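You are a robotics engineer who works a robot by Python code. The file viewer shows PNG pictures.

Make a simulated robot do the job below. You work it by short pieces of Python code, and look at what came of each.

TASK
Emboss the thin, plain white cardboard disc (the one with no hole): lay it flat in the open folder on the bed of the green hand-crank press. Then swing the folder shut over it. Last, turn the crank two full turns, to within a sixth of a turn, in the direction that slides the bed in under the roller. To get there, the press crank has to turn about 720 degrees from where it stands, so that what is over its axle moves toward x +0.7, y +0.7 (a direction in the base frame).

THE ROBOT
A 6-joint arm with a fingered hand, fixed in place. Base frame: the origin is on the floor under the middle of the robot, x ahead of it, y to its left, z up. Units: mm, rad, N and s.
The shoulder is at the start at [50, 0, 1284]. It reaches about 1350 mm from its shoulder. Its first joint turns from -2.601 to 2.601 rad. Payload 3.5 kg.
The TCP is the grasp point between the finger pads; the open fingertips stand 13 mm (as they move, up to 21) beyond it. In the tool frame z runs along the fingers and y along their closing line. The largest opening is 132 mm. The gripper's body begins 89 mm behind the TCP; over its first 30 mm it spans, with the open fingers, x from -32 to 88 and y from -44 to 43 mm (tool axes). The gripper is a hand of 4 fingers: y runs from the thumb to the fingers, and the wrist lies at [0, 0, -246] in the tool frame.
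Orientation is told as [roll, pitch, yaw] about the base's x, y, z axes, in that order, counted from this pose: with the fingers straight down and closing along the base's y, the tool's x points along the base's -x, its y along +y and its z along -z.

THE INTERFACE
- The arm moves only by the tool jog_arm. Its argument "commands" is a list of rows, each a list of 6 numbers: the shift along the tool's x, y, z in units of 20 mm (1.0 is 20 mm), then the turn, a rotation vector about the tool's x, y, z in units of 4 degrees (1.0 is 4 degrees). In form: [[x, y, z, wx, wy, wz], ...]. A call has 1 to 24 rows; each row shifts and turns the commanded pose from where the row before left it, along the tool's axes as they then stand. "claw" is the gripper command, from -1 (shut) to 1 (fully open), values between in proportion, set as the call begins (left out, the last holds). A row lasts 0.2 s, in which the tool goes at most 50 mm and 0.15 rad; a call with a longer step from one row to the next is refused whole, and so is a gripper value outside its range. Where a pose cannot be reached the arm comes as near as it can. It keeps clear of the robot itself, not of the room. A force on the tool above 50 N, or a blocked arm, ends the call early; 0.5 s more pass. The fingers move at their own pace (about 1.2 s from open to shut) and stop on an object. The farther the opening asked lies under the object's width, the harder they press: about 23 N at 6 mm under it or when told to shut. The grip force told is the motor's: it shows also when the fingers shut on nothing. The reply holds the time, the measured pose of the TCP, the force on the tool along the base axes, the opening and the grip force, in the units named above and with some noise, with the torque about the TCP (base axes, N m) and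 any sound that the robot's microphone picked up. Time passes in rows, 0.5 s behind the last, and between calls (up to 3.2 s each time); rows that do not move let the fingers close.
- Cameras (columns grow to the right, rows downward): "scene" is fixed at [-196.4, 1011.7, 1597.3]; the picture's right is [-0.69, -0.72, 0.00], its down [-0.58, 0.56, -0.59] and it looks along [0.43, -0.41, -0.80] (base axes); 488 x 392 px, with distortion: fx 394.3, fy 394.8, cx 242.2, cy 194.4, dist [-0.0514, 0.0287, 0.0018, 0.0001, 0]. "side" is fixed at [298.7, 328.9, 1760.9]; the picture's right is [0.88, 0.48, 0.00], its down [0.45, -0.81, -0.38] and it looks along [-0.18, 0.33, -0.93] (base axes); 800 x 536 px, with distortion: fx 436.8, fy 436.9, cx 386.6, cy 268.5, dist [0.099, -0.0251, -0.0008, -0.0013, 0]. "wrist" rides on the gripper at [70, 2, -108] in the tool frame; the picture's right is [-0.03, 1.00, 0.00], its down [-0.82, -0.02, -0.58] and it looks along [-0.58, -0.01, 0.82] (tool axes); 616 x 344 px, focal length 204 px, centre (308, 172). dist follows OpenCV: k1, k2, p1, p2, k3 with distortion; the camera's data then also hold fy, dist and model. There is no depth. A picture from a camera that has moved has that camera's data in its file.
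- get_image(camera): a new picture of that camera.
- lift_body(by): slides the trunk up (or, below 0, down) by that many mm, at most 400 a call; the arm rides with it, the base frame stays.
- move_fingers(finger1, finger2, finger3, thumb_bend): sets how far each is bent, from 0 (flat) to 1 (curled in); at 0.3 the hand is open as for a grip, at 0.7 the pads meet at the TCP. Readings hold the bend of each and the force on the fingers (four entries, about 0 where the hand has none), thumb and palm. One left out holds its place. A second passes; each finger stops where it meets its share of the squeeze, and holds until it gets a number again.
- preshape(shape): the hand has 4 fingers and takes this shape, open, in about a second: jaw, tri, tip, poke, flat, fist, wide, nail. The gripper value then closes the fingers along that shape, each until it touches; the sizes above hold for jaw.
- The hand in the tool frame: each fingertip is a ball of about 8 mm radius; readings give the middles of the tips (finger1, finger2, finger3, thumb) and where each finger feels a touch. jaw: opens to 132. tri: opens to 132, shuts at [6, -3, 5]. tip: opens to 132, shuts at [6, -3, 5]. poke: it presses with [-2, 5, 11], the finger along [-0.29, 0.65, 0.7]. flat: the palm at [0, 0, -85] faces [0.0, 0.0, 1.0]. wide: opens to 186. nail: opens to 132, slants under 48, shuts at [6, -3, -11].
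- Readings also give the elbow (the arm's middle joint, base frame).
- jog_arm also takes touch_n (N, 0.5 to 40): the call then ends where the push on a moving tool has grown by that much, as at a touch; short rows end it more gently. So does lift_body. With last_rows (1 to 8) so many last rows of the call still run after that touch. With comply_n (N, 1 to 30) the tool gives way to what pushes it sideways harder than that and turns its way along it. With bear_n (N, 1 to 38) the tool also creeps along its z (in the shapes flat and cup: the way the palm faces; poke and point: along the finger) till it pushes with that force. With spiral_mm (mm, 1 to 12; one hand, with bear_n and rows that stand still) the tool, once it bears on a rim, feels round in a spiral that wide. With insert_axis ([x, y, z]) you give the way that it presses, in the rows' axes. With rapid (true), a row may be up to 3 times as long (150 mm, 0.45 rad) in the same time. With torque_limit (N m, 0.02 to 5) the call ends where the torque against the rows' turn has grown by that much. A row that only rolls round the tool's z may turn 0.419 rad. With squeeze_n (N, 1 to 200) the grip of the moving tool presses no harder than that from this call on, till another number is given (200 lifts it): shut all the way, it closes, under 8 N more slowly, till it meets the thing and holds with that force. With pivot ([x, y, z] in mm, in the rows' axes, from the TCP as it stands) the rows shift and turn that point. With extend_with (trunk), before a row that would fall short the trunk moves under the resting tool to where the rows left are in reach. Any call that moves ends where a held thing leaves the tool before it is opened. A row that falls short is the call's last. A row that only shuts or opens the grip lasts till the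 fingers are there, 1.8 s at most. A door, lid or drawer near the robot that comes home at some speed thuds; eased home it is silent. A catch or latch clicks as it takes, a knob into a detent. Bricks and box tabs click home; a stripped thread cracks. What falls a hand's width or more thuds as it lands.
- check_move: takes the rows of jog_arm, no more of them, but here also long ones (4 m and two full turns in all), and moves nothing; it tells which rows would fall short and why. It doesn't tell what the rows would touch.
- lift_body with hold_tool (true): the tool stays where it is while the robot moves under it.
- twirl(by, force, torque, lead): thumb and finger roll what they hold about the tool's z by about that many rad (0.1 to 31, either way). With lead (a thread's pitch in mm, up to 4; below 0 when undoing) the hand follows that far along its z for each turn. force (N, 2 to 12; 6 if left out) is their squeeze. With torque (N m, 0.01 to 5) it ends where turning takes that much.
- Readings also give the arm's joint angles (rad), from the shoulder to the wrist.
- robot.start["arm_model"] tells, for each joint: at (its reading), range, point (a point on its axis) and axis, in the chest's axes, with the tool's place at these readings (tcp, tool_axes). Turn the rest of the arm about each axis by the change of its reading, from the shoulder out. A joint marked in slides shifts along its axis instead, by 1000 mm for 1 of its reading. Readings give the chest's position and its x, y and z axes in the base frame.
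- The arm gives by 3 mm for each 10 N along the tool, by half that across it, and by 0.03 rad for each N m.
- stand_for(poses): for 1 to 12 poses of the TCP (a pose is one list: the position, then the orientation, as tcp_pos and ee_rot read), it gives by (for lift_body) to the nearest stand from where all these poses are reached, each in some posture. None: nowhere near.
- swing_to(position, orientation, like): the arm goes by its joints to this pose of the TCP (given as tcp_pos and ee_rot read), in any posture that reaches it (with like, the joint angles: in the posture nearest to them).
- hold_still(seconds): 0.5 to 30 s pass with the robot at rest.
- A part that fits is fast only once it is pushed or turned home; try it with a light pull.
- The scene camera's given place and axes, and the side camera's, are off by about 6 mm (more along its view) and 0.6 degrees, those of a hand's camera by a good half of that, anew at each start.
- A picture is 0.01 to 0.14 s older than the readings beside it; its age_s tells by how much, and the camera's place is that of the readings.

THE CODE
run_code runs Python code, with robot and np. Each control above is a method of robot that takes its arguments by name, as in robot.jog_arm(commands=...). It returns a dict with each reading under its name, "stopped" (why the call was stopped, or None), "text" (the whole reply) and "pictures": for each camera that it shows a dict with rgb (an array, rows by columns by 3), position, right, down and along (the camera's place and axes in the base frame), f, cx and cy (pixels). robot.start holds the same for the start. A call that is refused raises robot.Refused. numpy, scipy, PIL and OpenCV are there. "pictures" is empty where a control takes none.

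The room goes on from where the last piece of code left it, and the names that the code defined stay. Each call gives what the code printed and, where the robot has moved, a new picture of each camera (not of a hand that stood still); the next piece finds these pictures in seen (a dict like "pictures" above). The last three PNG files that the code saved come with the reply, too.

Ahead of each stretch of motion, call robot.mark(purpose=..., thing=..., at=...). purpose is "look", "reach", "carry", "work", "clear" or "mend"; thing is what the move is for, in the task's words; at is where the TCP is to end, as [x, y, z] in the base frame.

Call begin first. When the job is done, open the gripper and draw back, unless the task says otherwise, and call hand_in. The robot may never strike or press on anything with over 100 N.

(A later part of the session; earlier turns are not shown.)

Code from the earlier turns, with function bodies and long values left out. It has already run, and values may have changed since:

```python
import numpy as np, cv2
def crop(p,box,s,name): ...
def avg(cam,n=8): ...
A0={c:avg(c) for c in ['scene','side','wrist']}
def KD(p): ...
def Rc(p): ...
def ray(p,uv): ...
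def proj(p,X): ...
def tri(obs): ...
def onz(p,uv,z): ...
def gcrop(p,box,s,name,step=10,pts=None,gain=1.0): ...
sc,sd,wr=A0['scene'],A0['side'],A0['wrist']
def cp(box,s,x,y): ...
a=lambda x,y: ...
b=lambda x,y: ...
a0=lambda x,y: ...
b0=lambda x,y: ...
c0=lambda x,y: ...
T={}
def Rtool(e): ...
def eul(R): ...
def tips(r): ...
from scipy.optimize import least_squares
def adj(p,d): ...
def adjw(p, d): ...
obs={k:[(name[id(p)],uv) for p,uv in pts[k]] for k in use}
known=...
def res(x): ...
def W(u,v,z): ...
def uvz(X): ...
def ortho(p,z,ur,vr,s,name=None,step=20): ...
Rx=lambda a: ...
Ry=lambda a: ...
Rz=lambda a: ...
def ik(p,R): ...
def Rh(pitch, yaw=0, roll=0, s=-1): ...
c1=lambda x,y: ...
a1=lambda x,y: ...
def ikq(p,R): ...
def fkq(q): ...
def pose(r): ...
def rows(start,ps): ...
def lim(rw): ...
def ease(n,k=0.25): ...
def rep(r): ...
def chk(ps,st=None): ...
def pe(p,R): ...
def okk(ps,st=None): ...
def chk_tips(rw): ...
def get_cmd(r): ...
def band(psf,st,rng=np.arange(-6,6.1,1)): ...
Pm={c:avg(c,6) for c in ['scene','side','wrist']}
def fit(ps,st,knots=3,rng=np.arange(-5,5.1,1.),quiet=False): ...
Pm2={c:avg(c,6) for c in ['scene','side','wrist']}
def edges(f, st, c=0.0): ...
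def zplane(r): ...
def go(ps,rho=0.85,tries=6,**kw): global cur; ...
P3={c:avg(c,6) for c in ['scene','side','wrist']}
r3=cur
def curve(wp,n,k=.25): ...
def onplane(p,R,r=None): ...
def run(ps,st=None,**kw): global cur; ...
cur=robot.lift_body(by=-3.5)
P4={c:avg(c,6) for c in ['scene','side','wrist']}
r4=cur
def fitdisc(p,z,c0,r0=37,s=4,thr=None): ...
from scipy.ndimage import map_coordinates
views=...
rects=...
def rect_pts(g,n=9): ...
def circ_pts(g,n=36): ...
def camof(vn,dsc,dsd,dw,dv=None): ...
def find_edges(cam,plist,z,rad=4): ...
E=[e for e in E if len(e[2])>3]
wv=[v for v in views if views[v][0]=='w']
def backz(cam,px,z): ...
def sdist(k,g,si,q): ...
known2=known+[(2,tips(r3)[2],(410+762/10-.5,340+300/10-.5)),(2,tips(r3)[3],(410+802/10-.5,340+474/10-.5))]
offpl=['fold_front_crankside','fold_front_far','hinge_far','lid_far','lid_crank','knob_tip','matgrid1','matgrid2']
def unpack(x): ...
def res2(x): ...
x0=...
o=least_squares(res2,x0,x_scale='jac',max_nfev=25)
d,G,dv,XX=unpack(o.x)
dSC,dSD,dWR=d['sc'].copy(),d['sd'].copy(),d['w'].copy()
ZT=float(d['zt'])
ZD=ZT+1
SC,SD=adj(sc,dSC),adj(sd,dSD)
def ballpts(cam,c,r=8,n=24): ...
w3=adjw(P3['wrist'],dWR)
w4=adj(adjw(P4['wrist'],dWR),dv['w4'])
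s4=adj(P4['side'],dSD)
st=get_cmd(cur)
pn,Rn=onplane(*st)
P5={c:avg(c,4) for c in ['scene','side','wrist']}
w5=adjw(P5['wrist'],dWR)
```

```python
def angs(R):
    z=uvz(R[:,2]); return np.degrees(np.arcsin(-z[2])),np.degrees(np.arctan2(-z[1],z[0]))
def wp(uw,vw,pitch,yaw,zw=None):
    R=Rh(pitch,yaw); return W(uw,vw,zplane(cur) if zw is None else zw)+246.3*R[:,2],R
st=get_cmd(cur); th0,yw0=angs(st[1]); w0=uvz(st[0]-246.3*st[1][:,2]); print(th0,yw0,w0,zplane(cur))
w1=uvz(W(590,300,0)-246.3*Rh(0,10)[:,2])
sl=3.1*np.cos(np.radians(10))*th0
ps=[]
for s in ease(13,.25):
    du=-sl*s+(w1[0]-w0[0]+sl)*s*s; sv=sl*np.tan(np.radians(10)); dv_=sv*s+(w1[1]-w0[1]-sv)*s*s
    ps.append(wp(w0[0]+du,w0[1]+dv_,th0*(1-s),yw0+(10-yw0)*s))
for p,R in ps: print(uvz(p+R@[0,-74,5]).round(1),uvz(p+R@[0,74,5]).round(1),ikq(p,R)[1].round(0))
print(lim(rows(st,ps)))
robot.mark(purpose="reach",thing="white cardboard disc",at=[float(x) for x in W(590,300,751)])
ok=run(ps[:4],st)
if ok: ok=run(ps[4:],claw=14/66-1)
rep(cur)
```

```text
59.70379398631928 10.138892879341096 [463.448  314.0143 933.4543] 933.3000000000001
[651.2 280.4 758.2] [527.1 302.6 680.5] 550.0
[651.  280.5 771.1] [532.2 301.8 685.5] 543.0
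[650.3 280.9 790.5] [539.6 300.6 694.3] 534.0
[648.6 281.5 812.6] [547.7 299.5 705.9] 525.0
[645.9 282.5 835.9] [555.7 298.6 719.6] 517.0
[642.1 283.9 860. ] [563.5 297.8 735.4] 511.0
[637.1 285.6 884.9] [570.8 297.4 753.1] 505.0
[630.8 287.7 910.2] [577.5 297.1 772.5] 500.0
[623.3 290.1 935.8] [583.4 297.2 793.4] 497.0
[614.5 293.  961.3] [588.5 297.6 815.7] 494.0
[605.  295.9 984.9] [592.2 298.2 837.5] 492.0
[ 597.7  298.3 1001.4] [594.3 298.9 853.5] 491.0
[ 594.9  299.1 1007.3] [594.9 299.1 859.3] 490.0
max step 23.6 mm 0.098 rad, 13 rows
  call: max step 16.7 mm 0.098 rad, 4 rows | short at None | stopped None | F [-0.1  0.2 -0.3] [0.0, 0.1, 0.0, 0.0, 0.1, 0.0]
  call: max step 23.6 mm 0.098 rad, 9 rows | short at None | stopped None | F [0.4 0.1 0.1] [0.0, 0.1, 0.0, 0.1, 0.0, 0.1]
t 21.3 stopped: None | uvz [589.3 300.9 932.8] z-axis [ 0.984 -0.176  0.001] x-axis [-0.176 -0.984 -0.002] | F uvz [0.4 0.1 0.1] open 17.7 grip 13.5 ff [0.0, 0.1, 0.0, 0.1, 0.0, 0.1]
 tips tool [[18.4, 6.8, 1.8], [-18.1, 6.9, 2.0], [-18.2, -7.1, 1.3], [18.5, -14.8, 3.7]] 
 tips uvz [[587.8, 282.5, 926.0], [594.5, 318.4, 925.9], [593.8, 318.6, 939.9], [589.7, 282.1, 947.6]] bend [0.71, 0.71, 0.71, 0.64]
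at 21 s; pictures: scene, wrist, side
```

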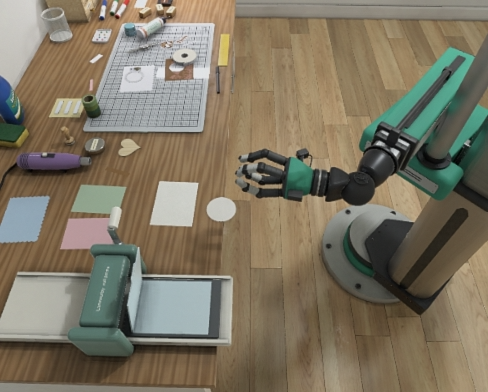

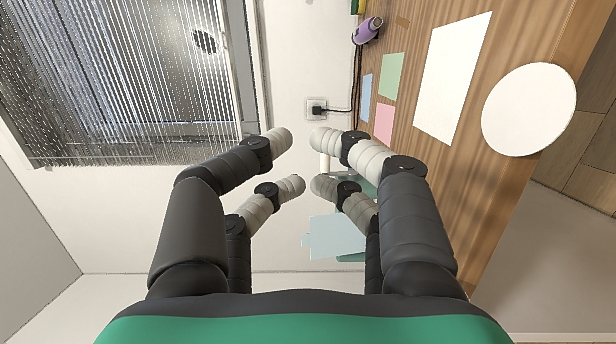

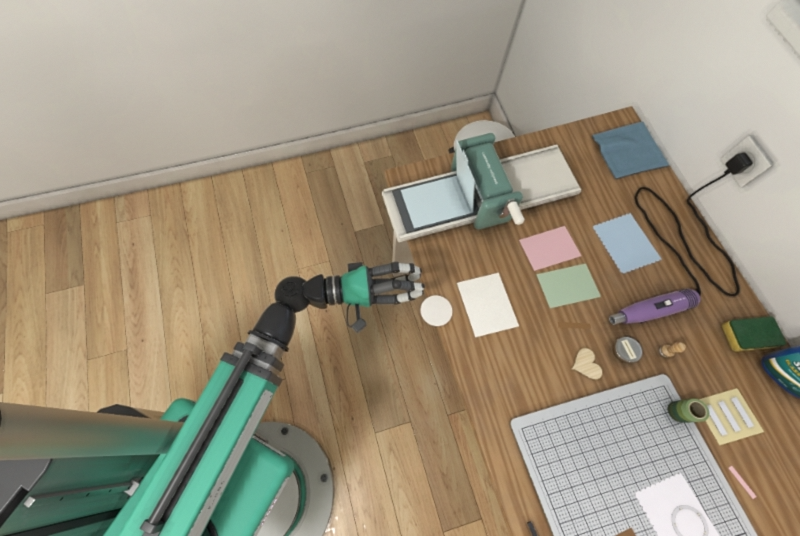

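```python
print(cur['text'])
g=robot.get_image(camera='wrist'); print(g['text'])
P6={c:avg(c,4) for c in ['scene','side','wrist']}; r6=cur
w6=adjw(P6['wrist'],dWR)
gcrop(w6,(140,100,480,310),4,'a.png',pts=np.vstack([ballpts(w6,c) for c in tips(cur)]))
s6=adj(P6['scene'],dSC)
gcrop(s6,(200,135,390,230),7,'b.png',pts=np.vstack([ballpts(s6,c,n=10) for c in tips(cur)]),gain=1.2)
print(fitdisc(w6,ZD,(647,277)),fitdisc(adj(P6['side'],dSD),ZD,(647,277)),fitdisc(s6,ZD,(647,277)))
ortho(w6,ZD-.5,(590,740),(200,350),6,'c.png',10)
```

```text
clock: 21.3
tcp_pos: [203.9, 629.5, 932.8]
ee_rot: [-1.572, -0.002, 2.179]
force: [0.2, 0.3, 0.1]
wrist_torque: [0.0, 0.02, -0.01]
opening: 17.7
gripper_force: 13.5
shape: jaw
bend: [0.71, 0.71, 0.71, 0.64]
finger forces: [0.0, 0.1, 0.0, 0.1, 0.0, 0.1]
fingertips: [[18.4, 6.8, 1.8], [-18.1, 6.9, 2.0], [-18.2, -7.1, 1.3], [18.5, -14.8, 3.7]]
joint angles: [-1.67, 0.0, 0.005, 0.005, -1.573, -1.061, -1.569]
elbow: [11.0, 387.2, 932.6]
joints allow a turn about the tool's z of: [4.538, -1.396]
trunk travel left (down, up): [-599.0, 371.0]
chest position: [0.5, -0.6, 934.1]
chest axes: [[1.0, 0.0, 0.0], [0.0, 1.0, 0.0], [0.0, 0.0, 1.0]]
taken
(array([644.8, 278.2,  38.1]), 120, 120) (array([645.6, 279.7,  38.3]), 120, 118) (array([645.9, 279.2,  38.1]), 116, 112)
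at 21 s; pictures: a.png, b.png, c.png
```

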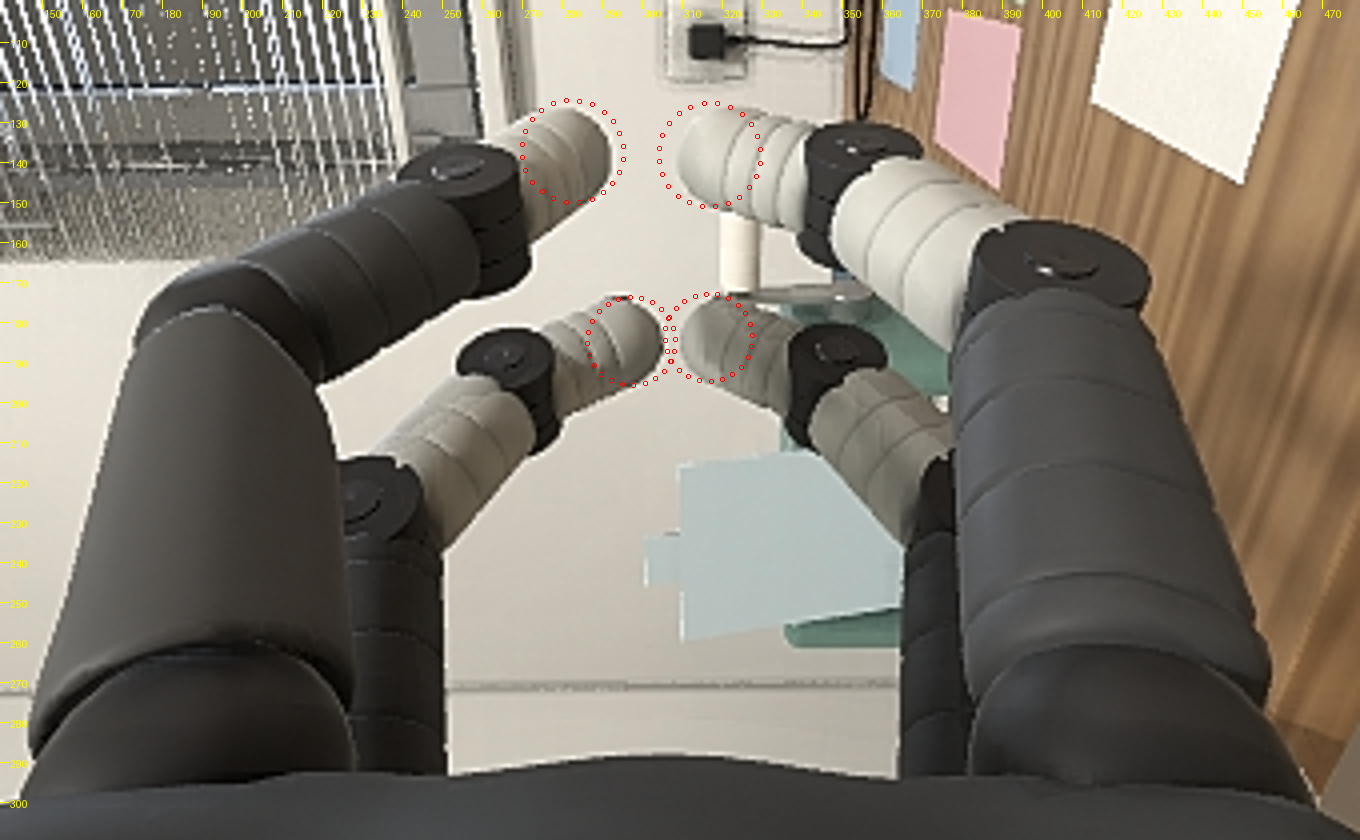

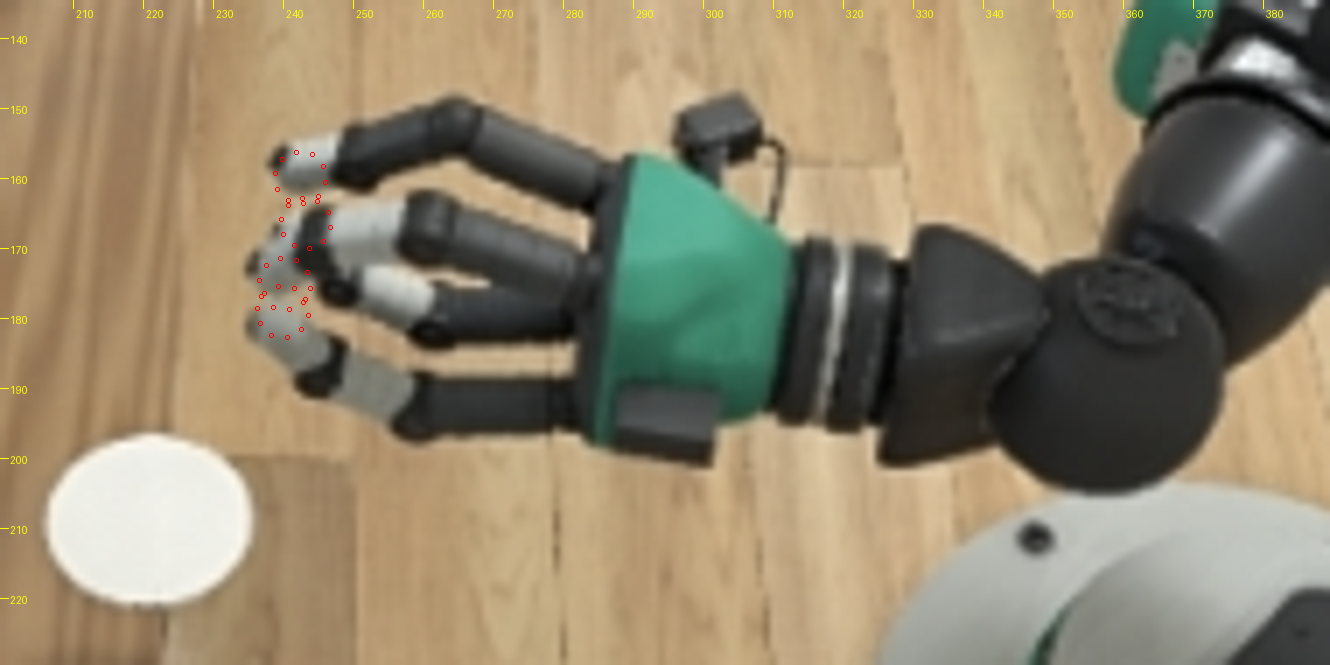

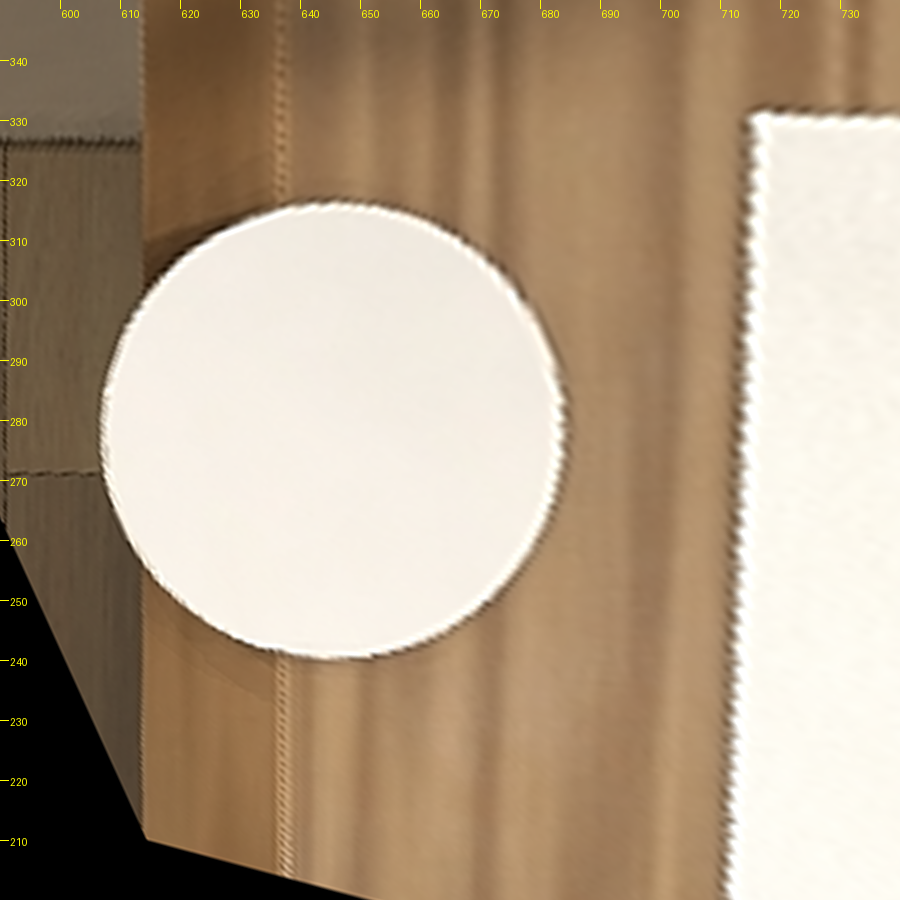

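```python
robot.mark(purpose="reach",thing="white cardboard disc",at=[float(x) for x in W(589,301,751)])
cur=robot.lift_body(by=float(751-933.2)); rep(cur); print(cur['text'])
P7={c:avg(c,4) for c in ['wrist']}; r7=cur
w7=adjw(P7['wrist'],dWR)
th=np.linspace(0,2*np.pi,40)
gcrop(w7,(200,60,420,260),6,'a.png',pts=np.vstack([ballpts(w7,c) for c in tips(cur)]+[proj(w7,[W(645.5+38*np.cos(t),279+38*np.sin(t),751) for t in th])]))
```

```text
t 23.8 stopped: None | uvz [588.4 300.  751.3] z-axis [ 0.984 -0.177 -0.002] x-axis [-0.177 -0.984 -0.002] | F uvz [ 0.2  0.2 -0.2] open 14.2 grip 0.1 ff [0.0, 0.0, 0.0, 0.1, 0.0, 0.0]
 tips tool [[18.3, 15.4, 5.8], [-18.0, 13.0, 4.9], [-17.5, -14.6, 4.7], [18.2, -14.7, 4.5]] 
 tips uvz [[590.8, 281.0, 735.9], [596.4, 316.9, 738.3], [596.1, 316.4, 765.9], [589.6, 281.3, 766.0]] bend [0.66, 0.66, 0.66, 0.66]
clock: 23.8
tcp_pos: [203.9, 628.2, 751.3]
ee_rot: [-1.569, -0.002, 2.178]
force: [0.0, 0.3, -0.2]
wrist_torque: [-0.01, 0.02, 0.01]
opening: 14.2
gripper_force: 0.1
shape: jaw
bend: [0.66, 0.66, 0.66, 0.66]
finger forces: [0.0, 0.0, 0.0, 0.1, 0.0, 0.0]
fingertips: [[18.3, 15.4, 5.8], [-18.0, 13.0, 4.9], [-17.5, -14.6, 4.7], [18.2, -14.7, 4.5]]
joint angles: [-1.669, 0.0, 0.005, 0.005, -1.567, -1.061, -1.571]
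elbow: [12.5, 387.5, 752.7]
trunk travel left (down, up): [-417.0, 553.0]
chest position: [1.1, 0.0, 752.6]
chest axes: [[1.0, 0.0, 0.0], [0.0, 1.0, 0.0], [0.0, 0.0, 1.0]]
at 24 s; pictures: scene, wrist, side, a.png
```

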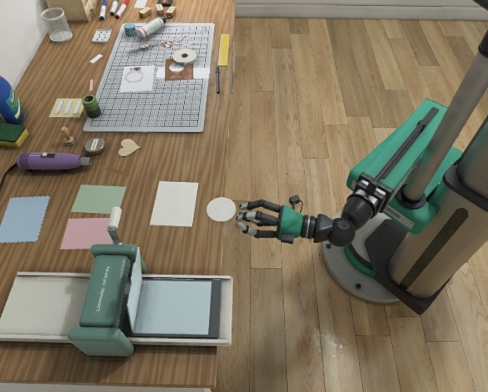

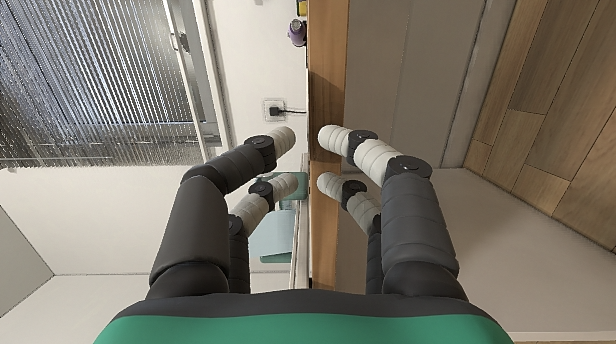

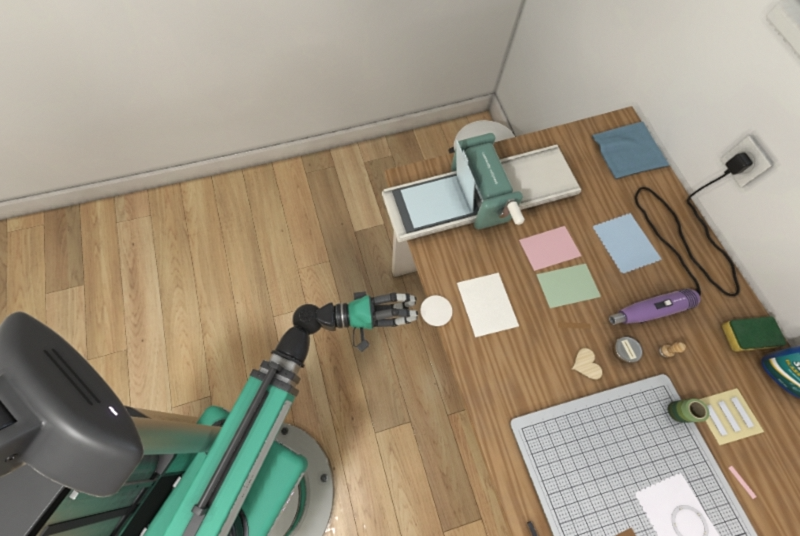

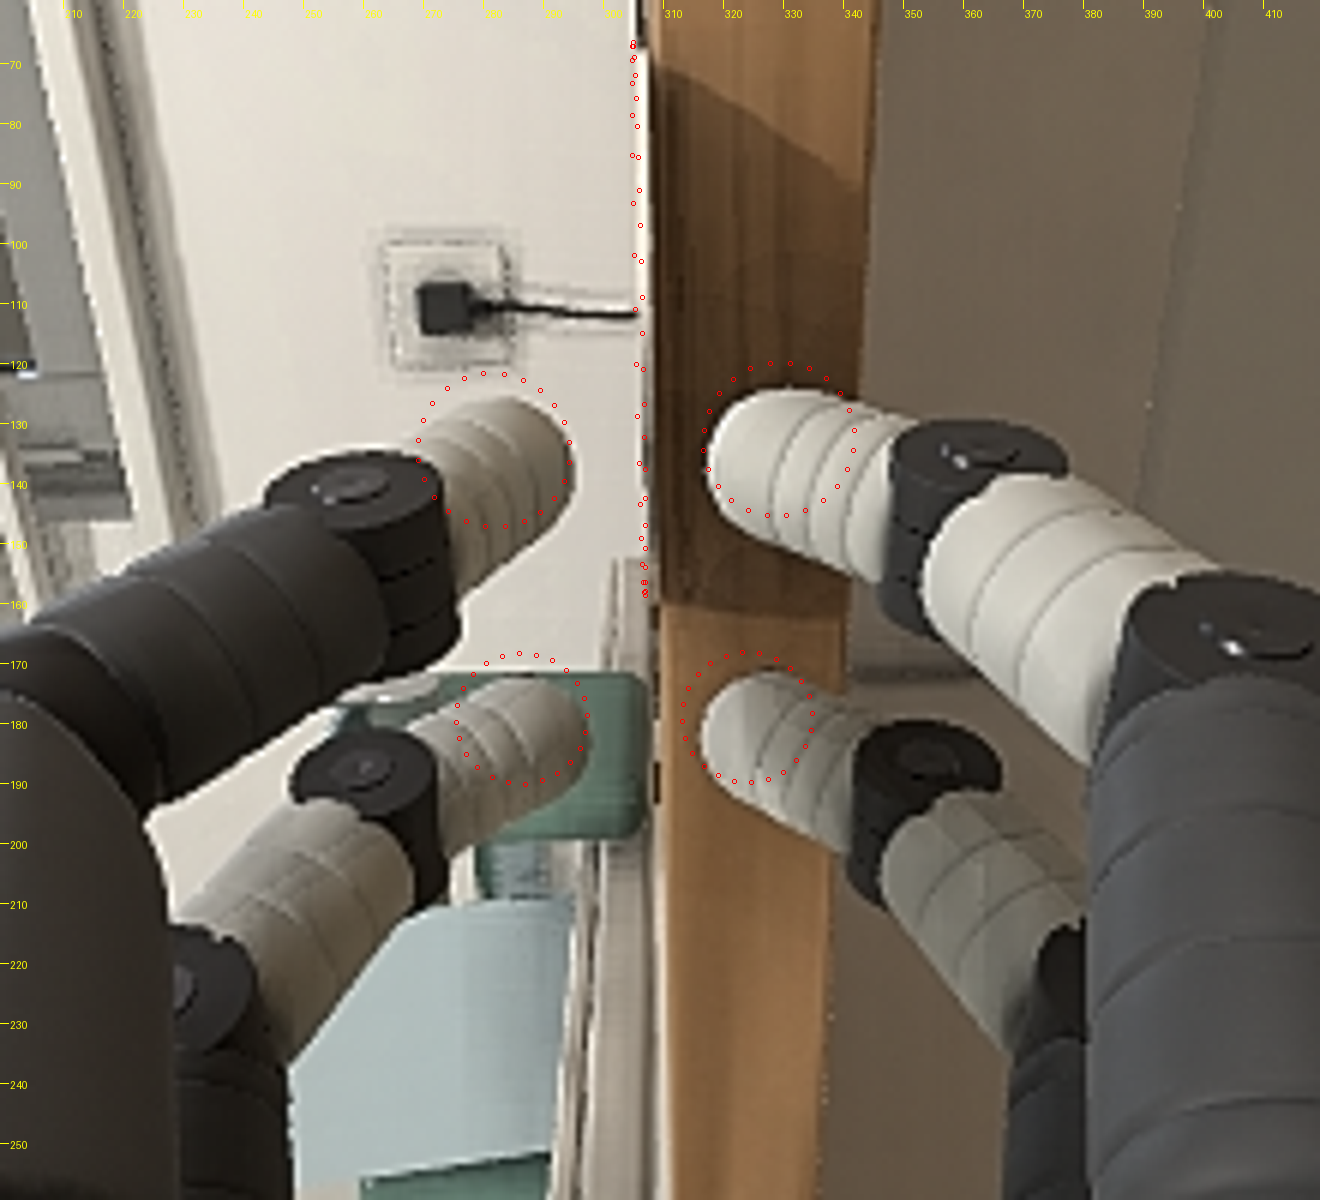

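```python
p0,R_=pose(cur); zp=zplane(cur); print(zp)
Rp=Rh(0.2,10); a_=uvz(p0); tgt=np.array([619.5,283.6])
ps=[]
for s in (.2,.55,.85,1):
    q_=a_[:2]+(tgt-a_[:2])*s; ps.append(onplane(W(*q_,0),Rp))
robot.mark(purpose="reach",thing="white cardboard disc",at=[float(x) for x in ps[-1][0]])
ok=go(ps); rep(cur)
print(fitdisc(adj(robot.get_image(camera='side')['pictures']['side'],dSD),ZD,(646,279)))
```

```text
752.3000000000001
  call: max step 12.3 mm 0.004 rad, 4 rows e0 [ 0.3 -1.6 -0.4] | short at None | stopped None | F [ 0.6 -0.6  0.8]
t 25.4 stopped: None | uvz [619.1 284.3 752.5] z-axis [ 0.986 -0.169 -0.003] x-axis [-0.169 -0.986 -0.001] | F uvz [ 0.6 -0.6  0.8] open 14.2 grip 0.0 ff [0.1, 0.1, 0.0, 0.0, 0.0, 0.0]
 tips tool [[18.3, 15.4, 5.8], [-18.0, 13.0, 4.9], [-17.5, -14.6, 4.7], [18.2, -14.7, 4.5]] 
 tips uvz [[621.7, 265.3, 737.1], [627.0, 301.2, 739.5], [626.8, 300.7, 767.1], [620.5, 265.5, 767.2]] bend [0.66, 0.66, 0.66, 0.66]
(array([645.6, 279.6,  38.3]), 96, 81)
at 25 s; pictures: scene, wrist, side
```

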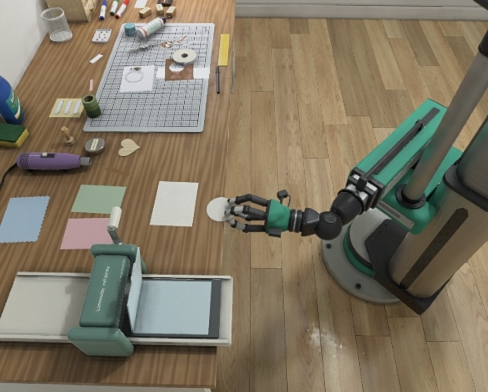

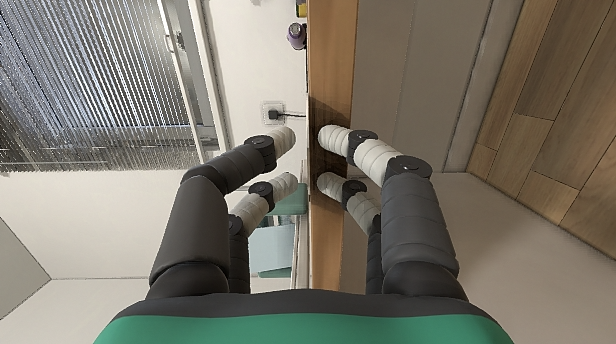

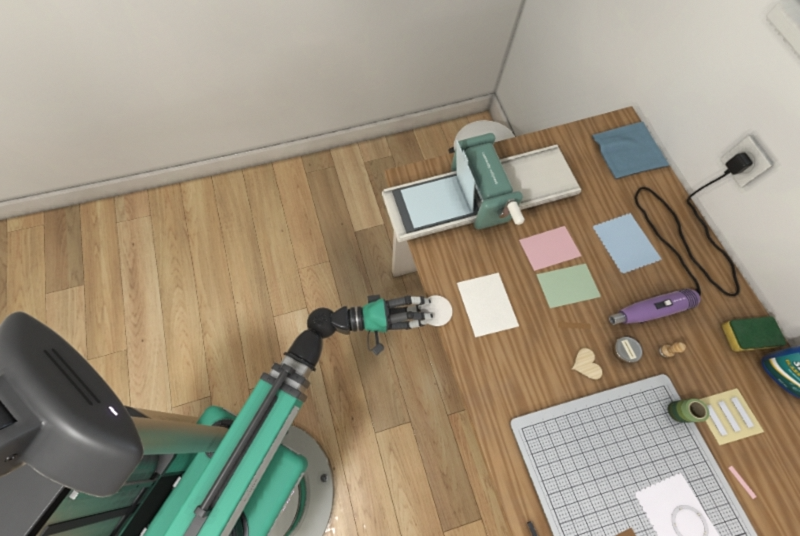

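```python
robot.mark(purpose="reach",thing="white cardboard disc",at=[float(x) for x in cur['tcp_pos']])
cur=robot.jog_arm(commands=[[0,0,0,0,0,0]]*3,claw=-1,squeeze_n=12); rep(cur); print(cur['text'])
P8={c:avg(c,3) for c in ['wrist','side','scene']}; r8=cur
w8=adjw(P8['wrist'],dWR)
gcrop(w8,(230,50,390,230),6,'a.png',pts=np.vstack([ballpts(w8,c) for c in tips(cur)]))
print(fitdisc(adj(P8['side'],dSD),ZD,(646,279)),fitdisc(adj(P8['scene'],dSC),ZD,(646,279)))
```

```text
t 26.9 stopped: None | uvz [619.1 284.3 752.5] z-axis [ 0.986 -0.169 -0.003] x-axis [-0.169 -0.986 -0.   ] | F uvz [-0.2  1.1  0.1] open 0.0 grip 12.1 ff [9.8, 11.3, 11.0, 0.0, 10.2, 0.0]
 tips tool [[18.3, 6.9, 3.9], [-17.8, 6.5, 5.1], [-18.7, -6.1, 5.6], [17.6, -5.0, 4.1]] 
 tips uvz [[619.8, 265.6, 745.6], [627.1, 301.0, 746.0], [627.8, 301.8, 758.6], [620.1, 266.3, 757.5]] bend [0.71, 0.71, 0.71, 0.71]
  touch: [[19.1, 1.3, 4.4], [-18.2, 1.2, 5.3], [-18.9, -1.2, 4.4], [17.6, 0.6, 4.5]]
clock: 26.9
tcp_pos: [236.7, 638.8, 752.5]
ee_rot: [-1.568, 0.0, 2.186]
force: [-0.9, 0.6, 0.1]
mean force: [0.02, 0.18, -0.06]
wrist_torque: [-0.01, -0.02, 0.04]
opening: 0.0
gripper_force: 12.1
shape: jaw
bend: [0.71, 0.71, 0.71, 0.71]
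finger forces: [9.8, 11.3, 11.0, 0.0, 10.2, 0.0]
fingertips: [[18.3, 6.9, 3.9], [-17.8, 6.5, 5.1], [-18.7, -6.1, 5.6], [17.6, -5.0, 4.1]]
touch: [[19.1, 1.3, 4.4], [-18.2, 1.2, 5.3], [-18.9, -1.2, 4.4], [17.6, 0.6, 4.5]]
joint angles: [-1.599, 0.0, 0.009, 0.009, -1.567, -0.983, -1.573]
elbow: [40.5, 397.4, 753.5]
joints allow a turn about the tool's z of: [4.538, -1.396]
trunk travel left (down, up): [-417.0, 553.0]
chest position: [1.1, 0.0, 752.6]
chest axes: [[1.0, 0.0, 0.0], [0.0, 1.0, 0.0], [0.0, 0.0, 1.0]]
(array([644.5, 279.8,  38.6]), 98, 80) (array([645.4, 278.6,  37.6]), 78, 71)
at 27 s; pictures: scene, wrist, side, a.png
```

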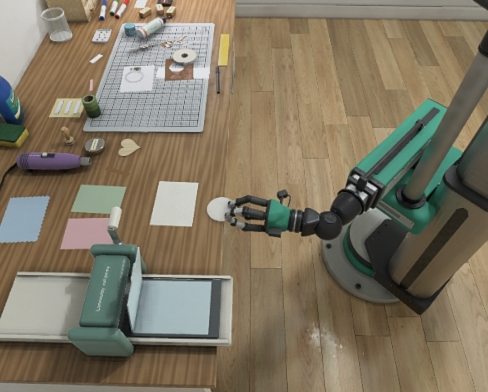

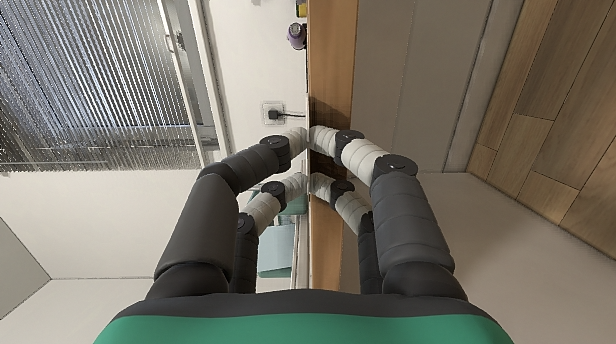

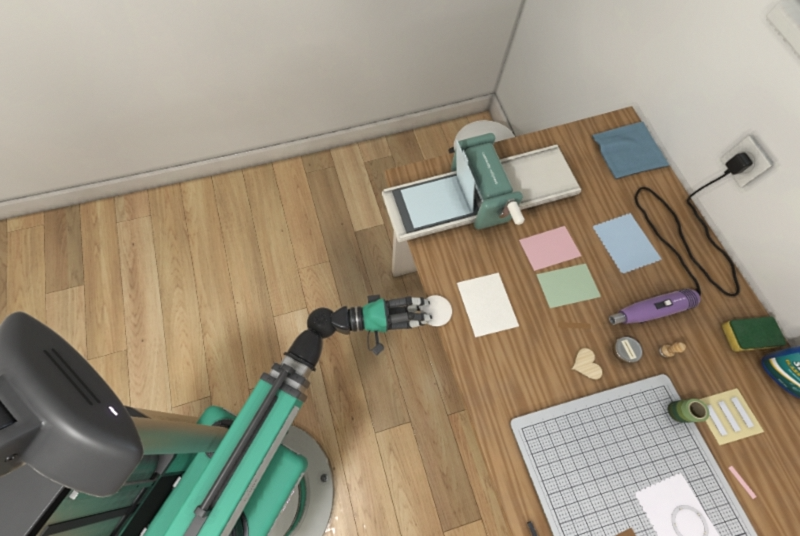

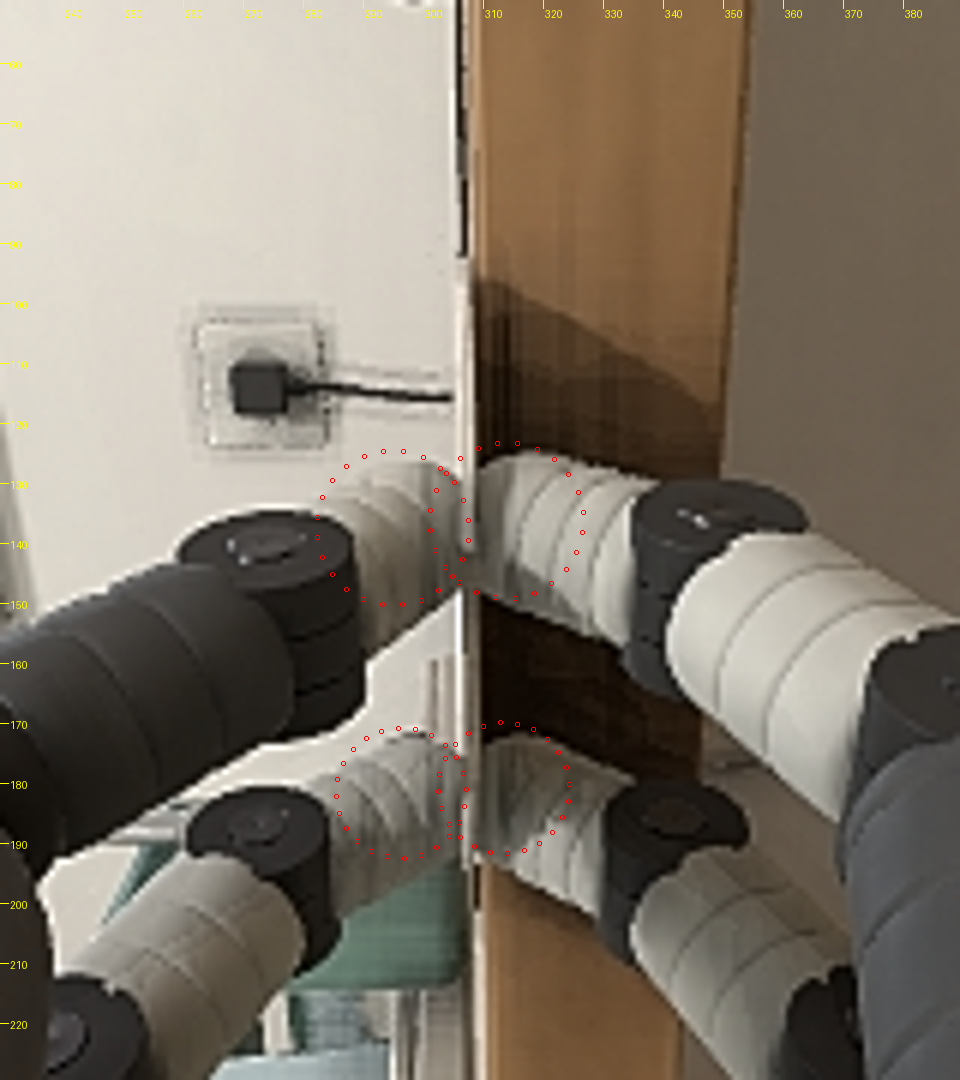

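```python
Etool=np.array([0.5,0.7,64.4]); Rpl=Rh(50,0)
pE=W(771,550.5,784); ppl=pE-Rpl@Etool; zw_pl=(ppl-246.3*Rpl[:,2])[2]; print(uvz(ppl),zw_pl)
robot.mark(purpose="carry",thing="white cardboard disc",at=[float(x) for x in ppl])
cur=robot.lift_body(by=float(zw_pl-zplane(cur))); rep(cur)
P9={c:avg(c,4) for c in ['wrist','side','scene']}; r9=cur
w9=adjw(P9['wrist'],dWR); p,R=pose(cur)
circ=[p+R@np.array([0.5+38*np.cos(t),0.7,26.4+38*np.sin(t)]) for t in th]
gcrop(w9,(230,50,430,260),5,'a.png',pts=proj(w9,circ))
s9=adj(P9['side'],dSD); c=proj(s9,p)[0]
gcrop(s9,(int(c[0])-50,int(c[1])-40,int(c[0])+60,int(c[1])+40),9,'b.png',pts=proj(s9,circ))
```

```text
[730.1407 551.     833.7832] 1022.4599598038471
t 30.3 stopped: None | uvz [ 620.1  284.8 1023.8] z-axis [ 0.986 -0.168  0.001] x-axis [-0.168 -0.986 -0.001] | F uvz [ 0.8  0.7 -0.7] open 0.0 grip 12.0 ff [9.9, 11.4, 11.1, 0.1, 10.0, 0.0]
 tips tool [[18.3, 6.9, 3.9], [-17.8, 6.5, 5.1], [-18.7, -6.1, 5.6], [17.6, -5.0, 4.1]] 
 tips uvz [[620.9, 266.1, 1016.9], [628.2, 301.5, 1017.3], [628.8, 302.3, 1029.9], [621.2, 266.8, 1028.8]] bend [0.71, 0.71, 0.71, 0.71]
  touch: [[19.3, 0.5, 4.2], [-17.8, 0.5, 4.7], [-19.4, -0.6, 4.0], [18.1, 0.7, 4.3]]
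at 30 s; pictures: scene, wrist, side, a.png, b.png
```

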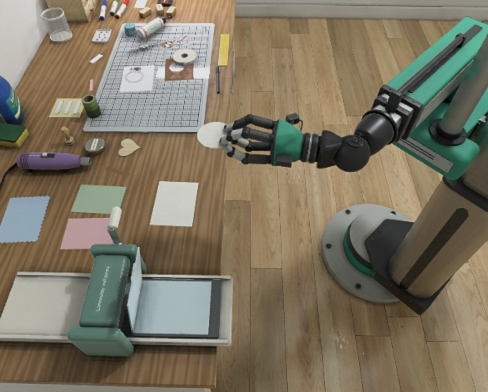

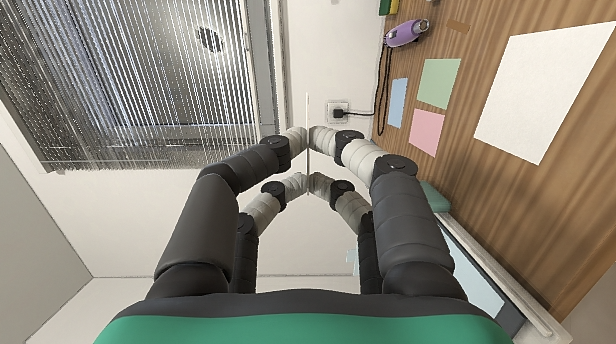

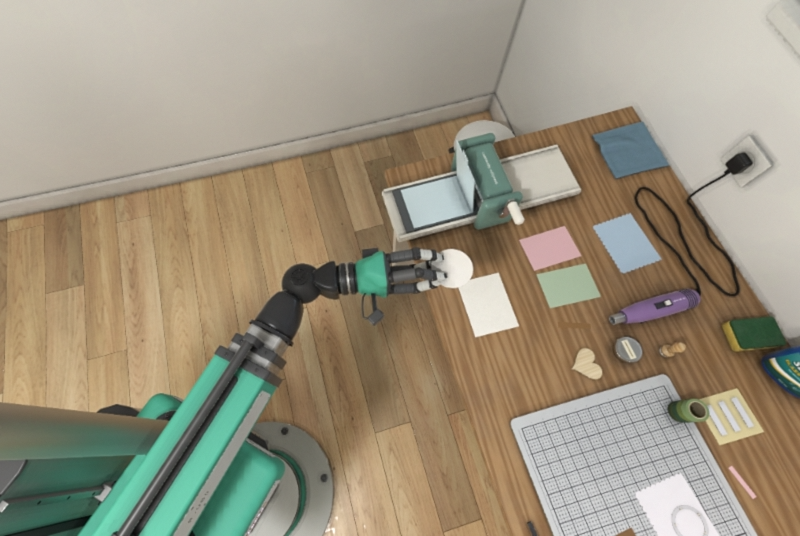

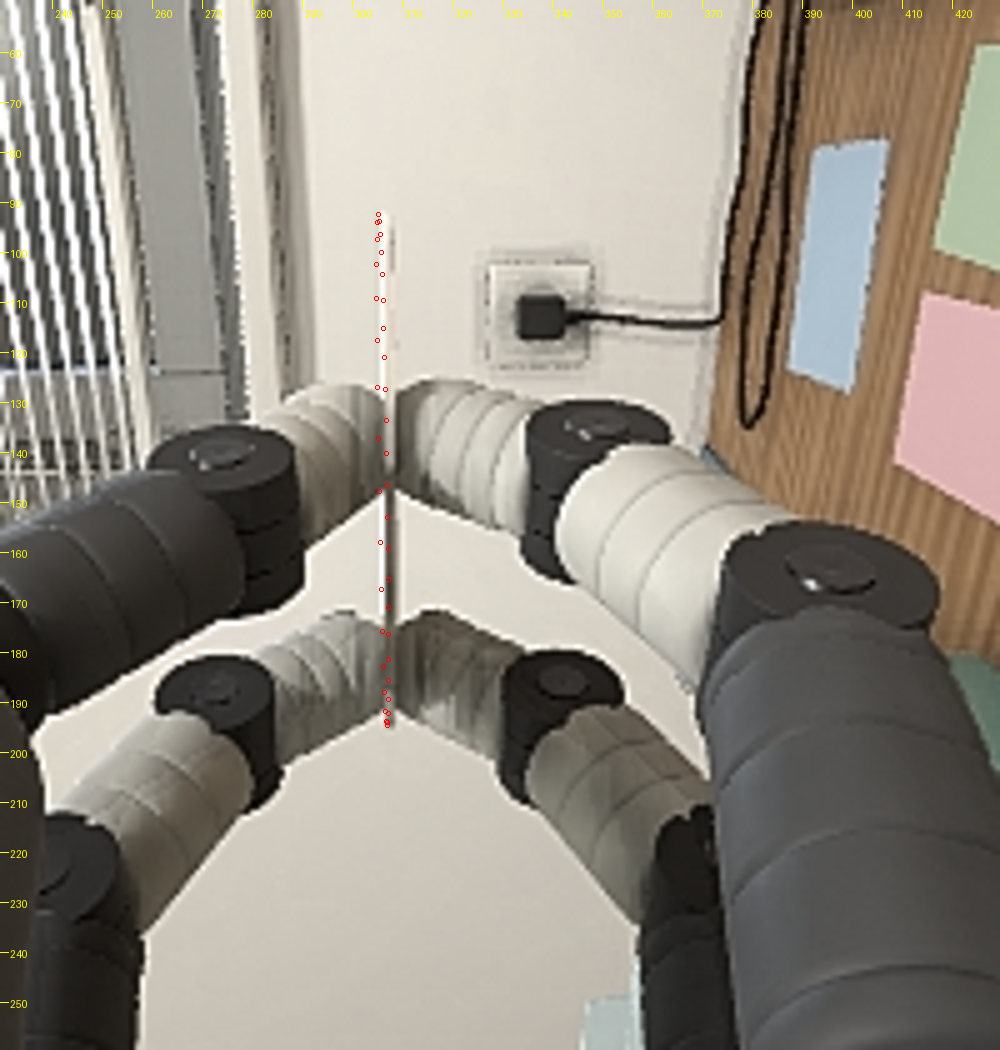

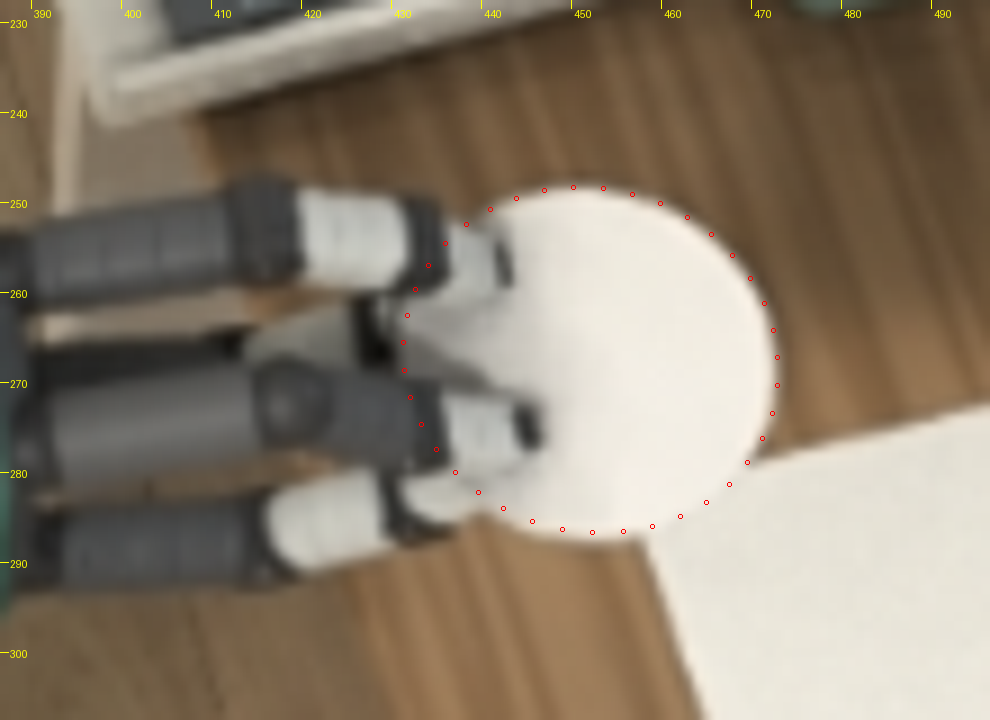

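```python
def solve(pt,tgt,yaw=0,zw=None):
    """pose that puts the tool point pt at tgt (uvz), wrist on its plane"""
    zw=zplane(cur) if zw is None else zw; L=246.3+pt[2]; y=pt[1]
    th_=np.degrees(np.arcsin((zw-tgt[2])/np.hypot(L,y))-np.arctan2(y,L)); R=Rh(th_,yaw)
    return W(*tgt)-R@np.array(pt,float),R
def wristpath(pa,pb,n,k=.25):
    (p0,R0_),(p1,R1_)=pa,pb; a_=np.r_[uvz(p0-246.3*R0_[:,2])[:2],angs(R0_)]; b_=np.r_[uvz(p1-246.3*R1_[:,2])[:2],angs(R1_)]
    return [wp(*(a_+(b_-a_)*s)) for s in ease(n,k)]
end=solve(Etool,(771,550.5,793))
ps=wristpath(pose(cur),end,15)
for p,R in ps: print(uvz(p+R@Etool).round(0),end=' ')
print(lim(rows(pose(cur),ps)))
robot.mark(purpose="carry",thing="white cardboard disc",at=[float(x) for x in ppl])
ok=go(ps); rep(cur)
P10={c:avg(c,4) for c in ['wrist','side','scene']}; r10=cur
w10=adjw(P10['wrist'],dWR); p,R=pose(cur); print('E',uvz(p+R@Etool),angs(R))
fc=[W(655.3,492.8,780.5),W(655.3,608.5,780.5),W(810,608.5,781),W(810,492.8,781),W(786,492,935),W(786,607.6,935)]
gcrop(w10,(0,0,616,344),2.5,'a.png',step=20,pts=proj(w10,fc))
```

```text
[ 687.  278. 1017.] [ 695.  291. 1004.] [707. 311. 986.] [720. 334. 966.] [731. 357. 946.] [740. 380. 926.] [749. 403. 906.] [756. 426. 887.] [761. 448. 869.] [765. 471. 851.] [768. 493. 834.] [770. 515. 818.] [771. 534. 805.] [771. 546. 796.] [771. 550. 793.] max step 30.1 mm 0.068 rad, 15 rows
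  call: max step 30.0 mm 0.068 rad, 15 rows e0 [0.3 0.7 2.5] | short at None | stopped None | F [ 0.2 -0.6 -0.5]
t 33.9 stopped: None | uvz [725.1 551.4 840.4] z-axis [ 0.678  0.    -0.735] x-axis [-0.004 -1.    -0.004] | F uvz [ 0.2 -0.6 -0.5] open 0.0 grip 11.9 ff [9.8, 11.4, 11.2, 0.1, 10.0, 0.0]
 tips tool [[18.3, 6.9, 3.9], [-17.8, 6.5, 5.1], [-18.7, -6.1, 5.6], [17.6, -5.0, 4.1]] 
 tips uvz [[722.6, 533.1, 832.8], [723.8, 569.2, 832.3], [733.4, 570.1, 840.5], [731.4, 533.8, 840.7]] bend [0.71, 0.71, 0.71, 0.71]
  touch: [[18.8, 0.9, 3.6], [-18.5, 0.9, 5.4], [-19.0, -1.0, 5.5], [18.3, -0.2, 3.3]]
E [768.2124 550.9122 792.5841] (np.float64(47.314147284212396), np.float64(-0.008161964600059515))
at 34 s; pictures: scene, wrist, side, a.png
```

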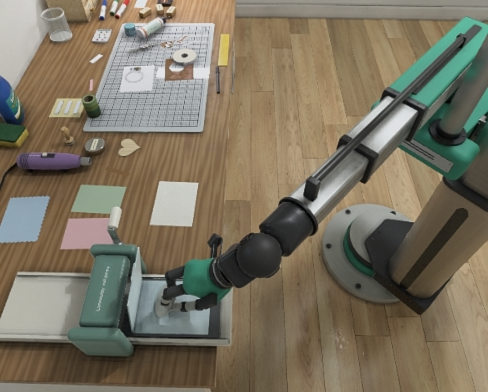

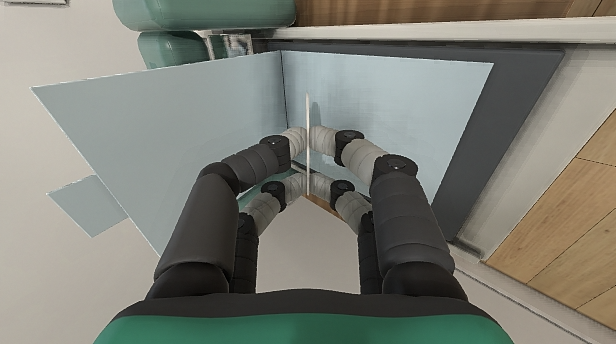

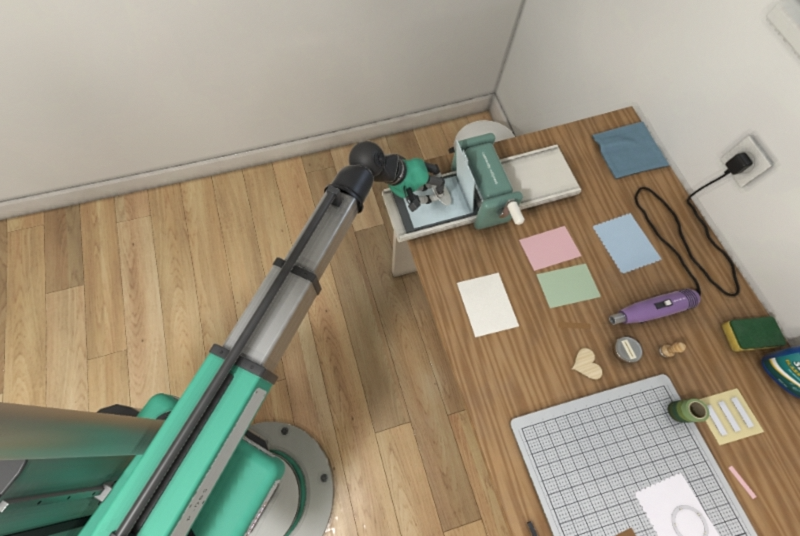

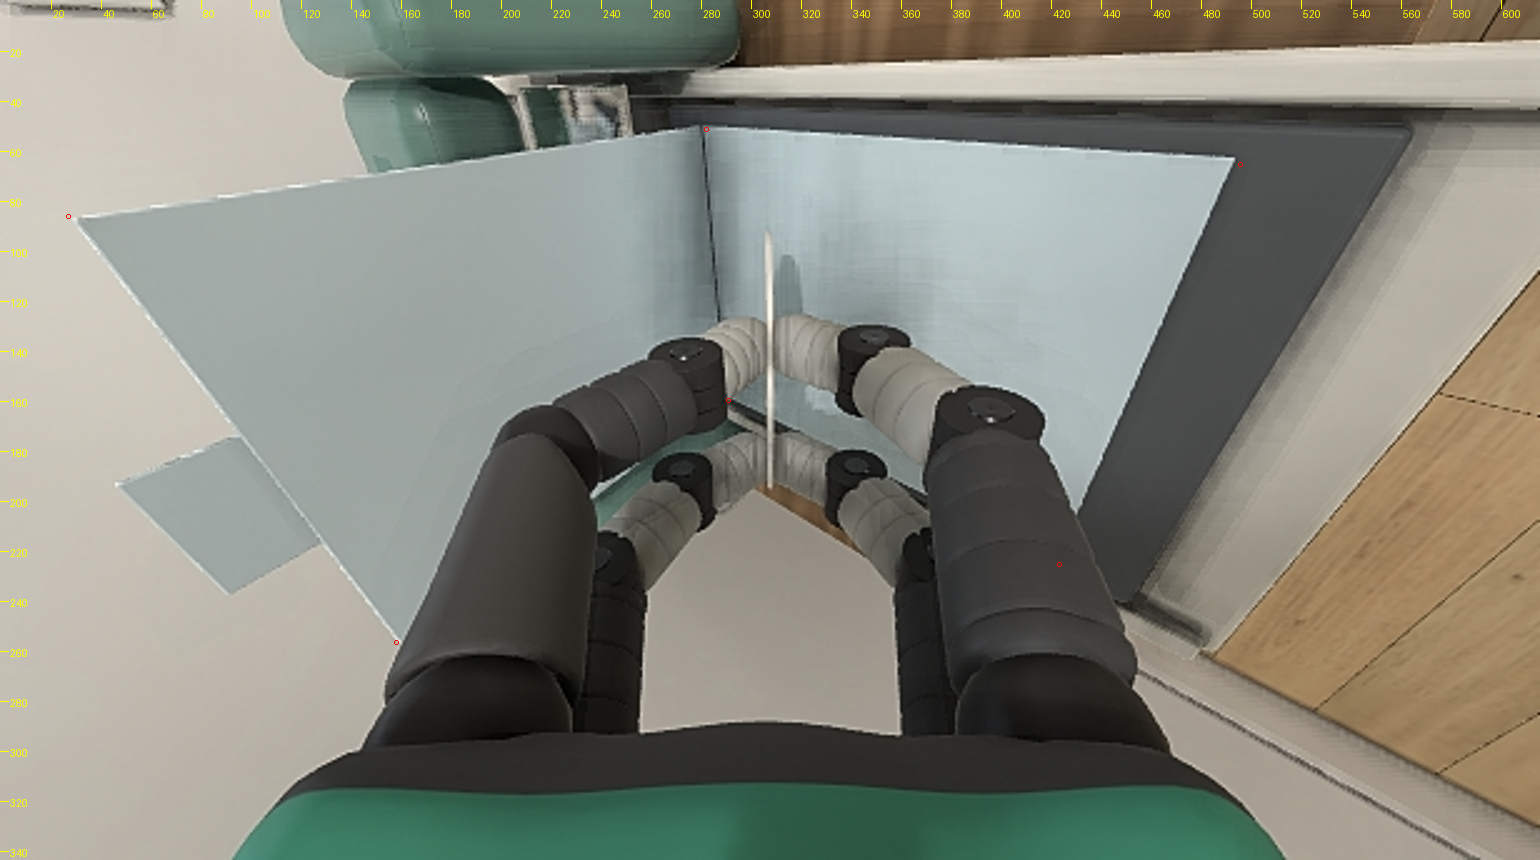

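```python
W0=adjw(A0['wrist'],dWR)
def triw(obs):
    X0=tri(obs)[0]; o=least_squares(lambda X:np.concatenate([proj(p,X)[0]-uv for p,uv in obs]),X0); return uvz(o.x).round(1),o.fun.round(1)
cams0={0:SC,1:SD,2:W0}
print(triw([(cams0[c],uv) for c,uv in obs['fold_front_crankside']]+[(w10,(493.6,62.5))]))
print(triw([(SC,a0(712,450)),(SD,b0(617,610)),(w10,(280.7,50.1))]))
print(triw([(cams0[c],uv) for c,uv in obs['lid_crank']]+[(w10,(30.7,87))]))
print(triw([(cams0[c],uv) for c,uv in obs['lid_far']]+[(w10,(160,257))]))
print('tab',triw([(W0,c0(955,673)),(w10,(45.7,192.7))]),triw([(W0,c0(1035,650)),(w10,(92,237.5))]))
Wm=adjw(Pm['wrist'],dWR)
gcrop(Wm,(290,120,420,260),8,'a.png')
w5=adjw(P5['wrist'],dWR)
gcrop(w5,(0,240,150,344),9,'b.png')
gcrop(adjw(Pm2['wrist'],dWR),(270,150,390,245),10,'c.png')
```

```text
(array([656.5, 491.9, 779. ]), array([-0.9, -0.2,  0.6,  0.4,  0.2,  0.2]))
(array([811.1, 492.1, 781.7]), array([-0.3, -0.1, -0.4,  1.2, -0.2,  0.3]))
(array([786.6, 492.4, 934.3]), array([-0.5,  0.3, -0.9, -2.1, -0.9, -0.3, -0. , -0.2]))
(array([785.4, 608.2, 934.6]), array([ 0. ,  1.1, -0.3, -0. , -0.5, -0.4, -0.5, -0.1]))
tab (array([782.3, 533.9, 952.1]), array([-0.1,  0.2,  0. ,  0. ])) (array([783.2, 566.7, 952. ]), array([ 0.2, -0.6, -0.1, -0.1]))
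at 34 s; pictures: a.png, b.png, c.png
```

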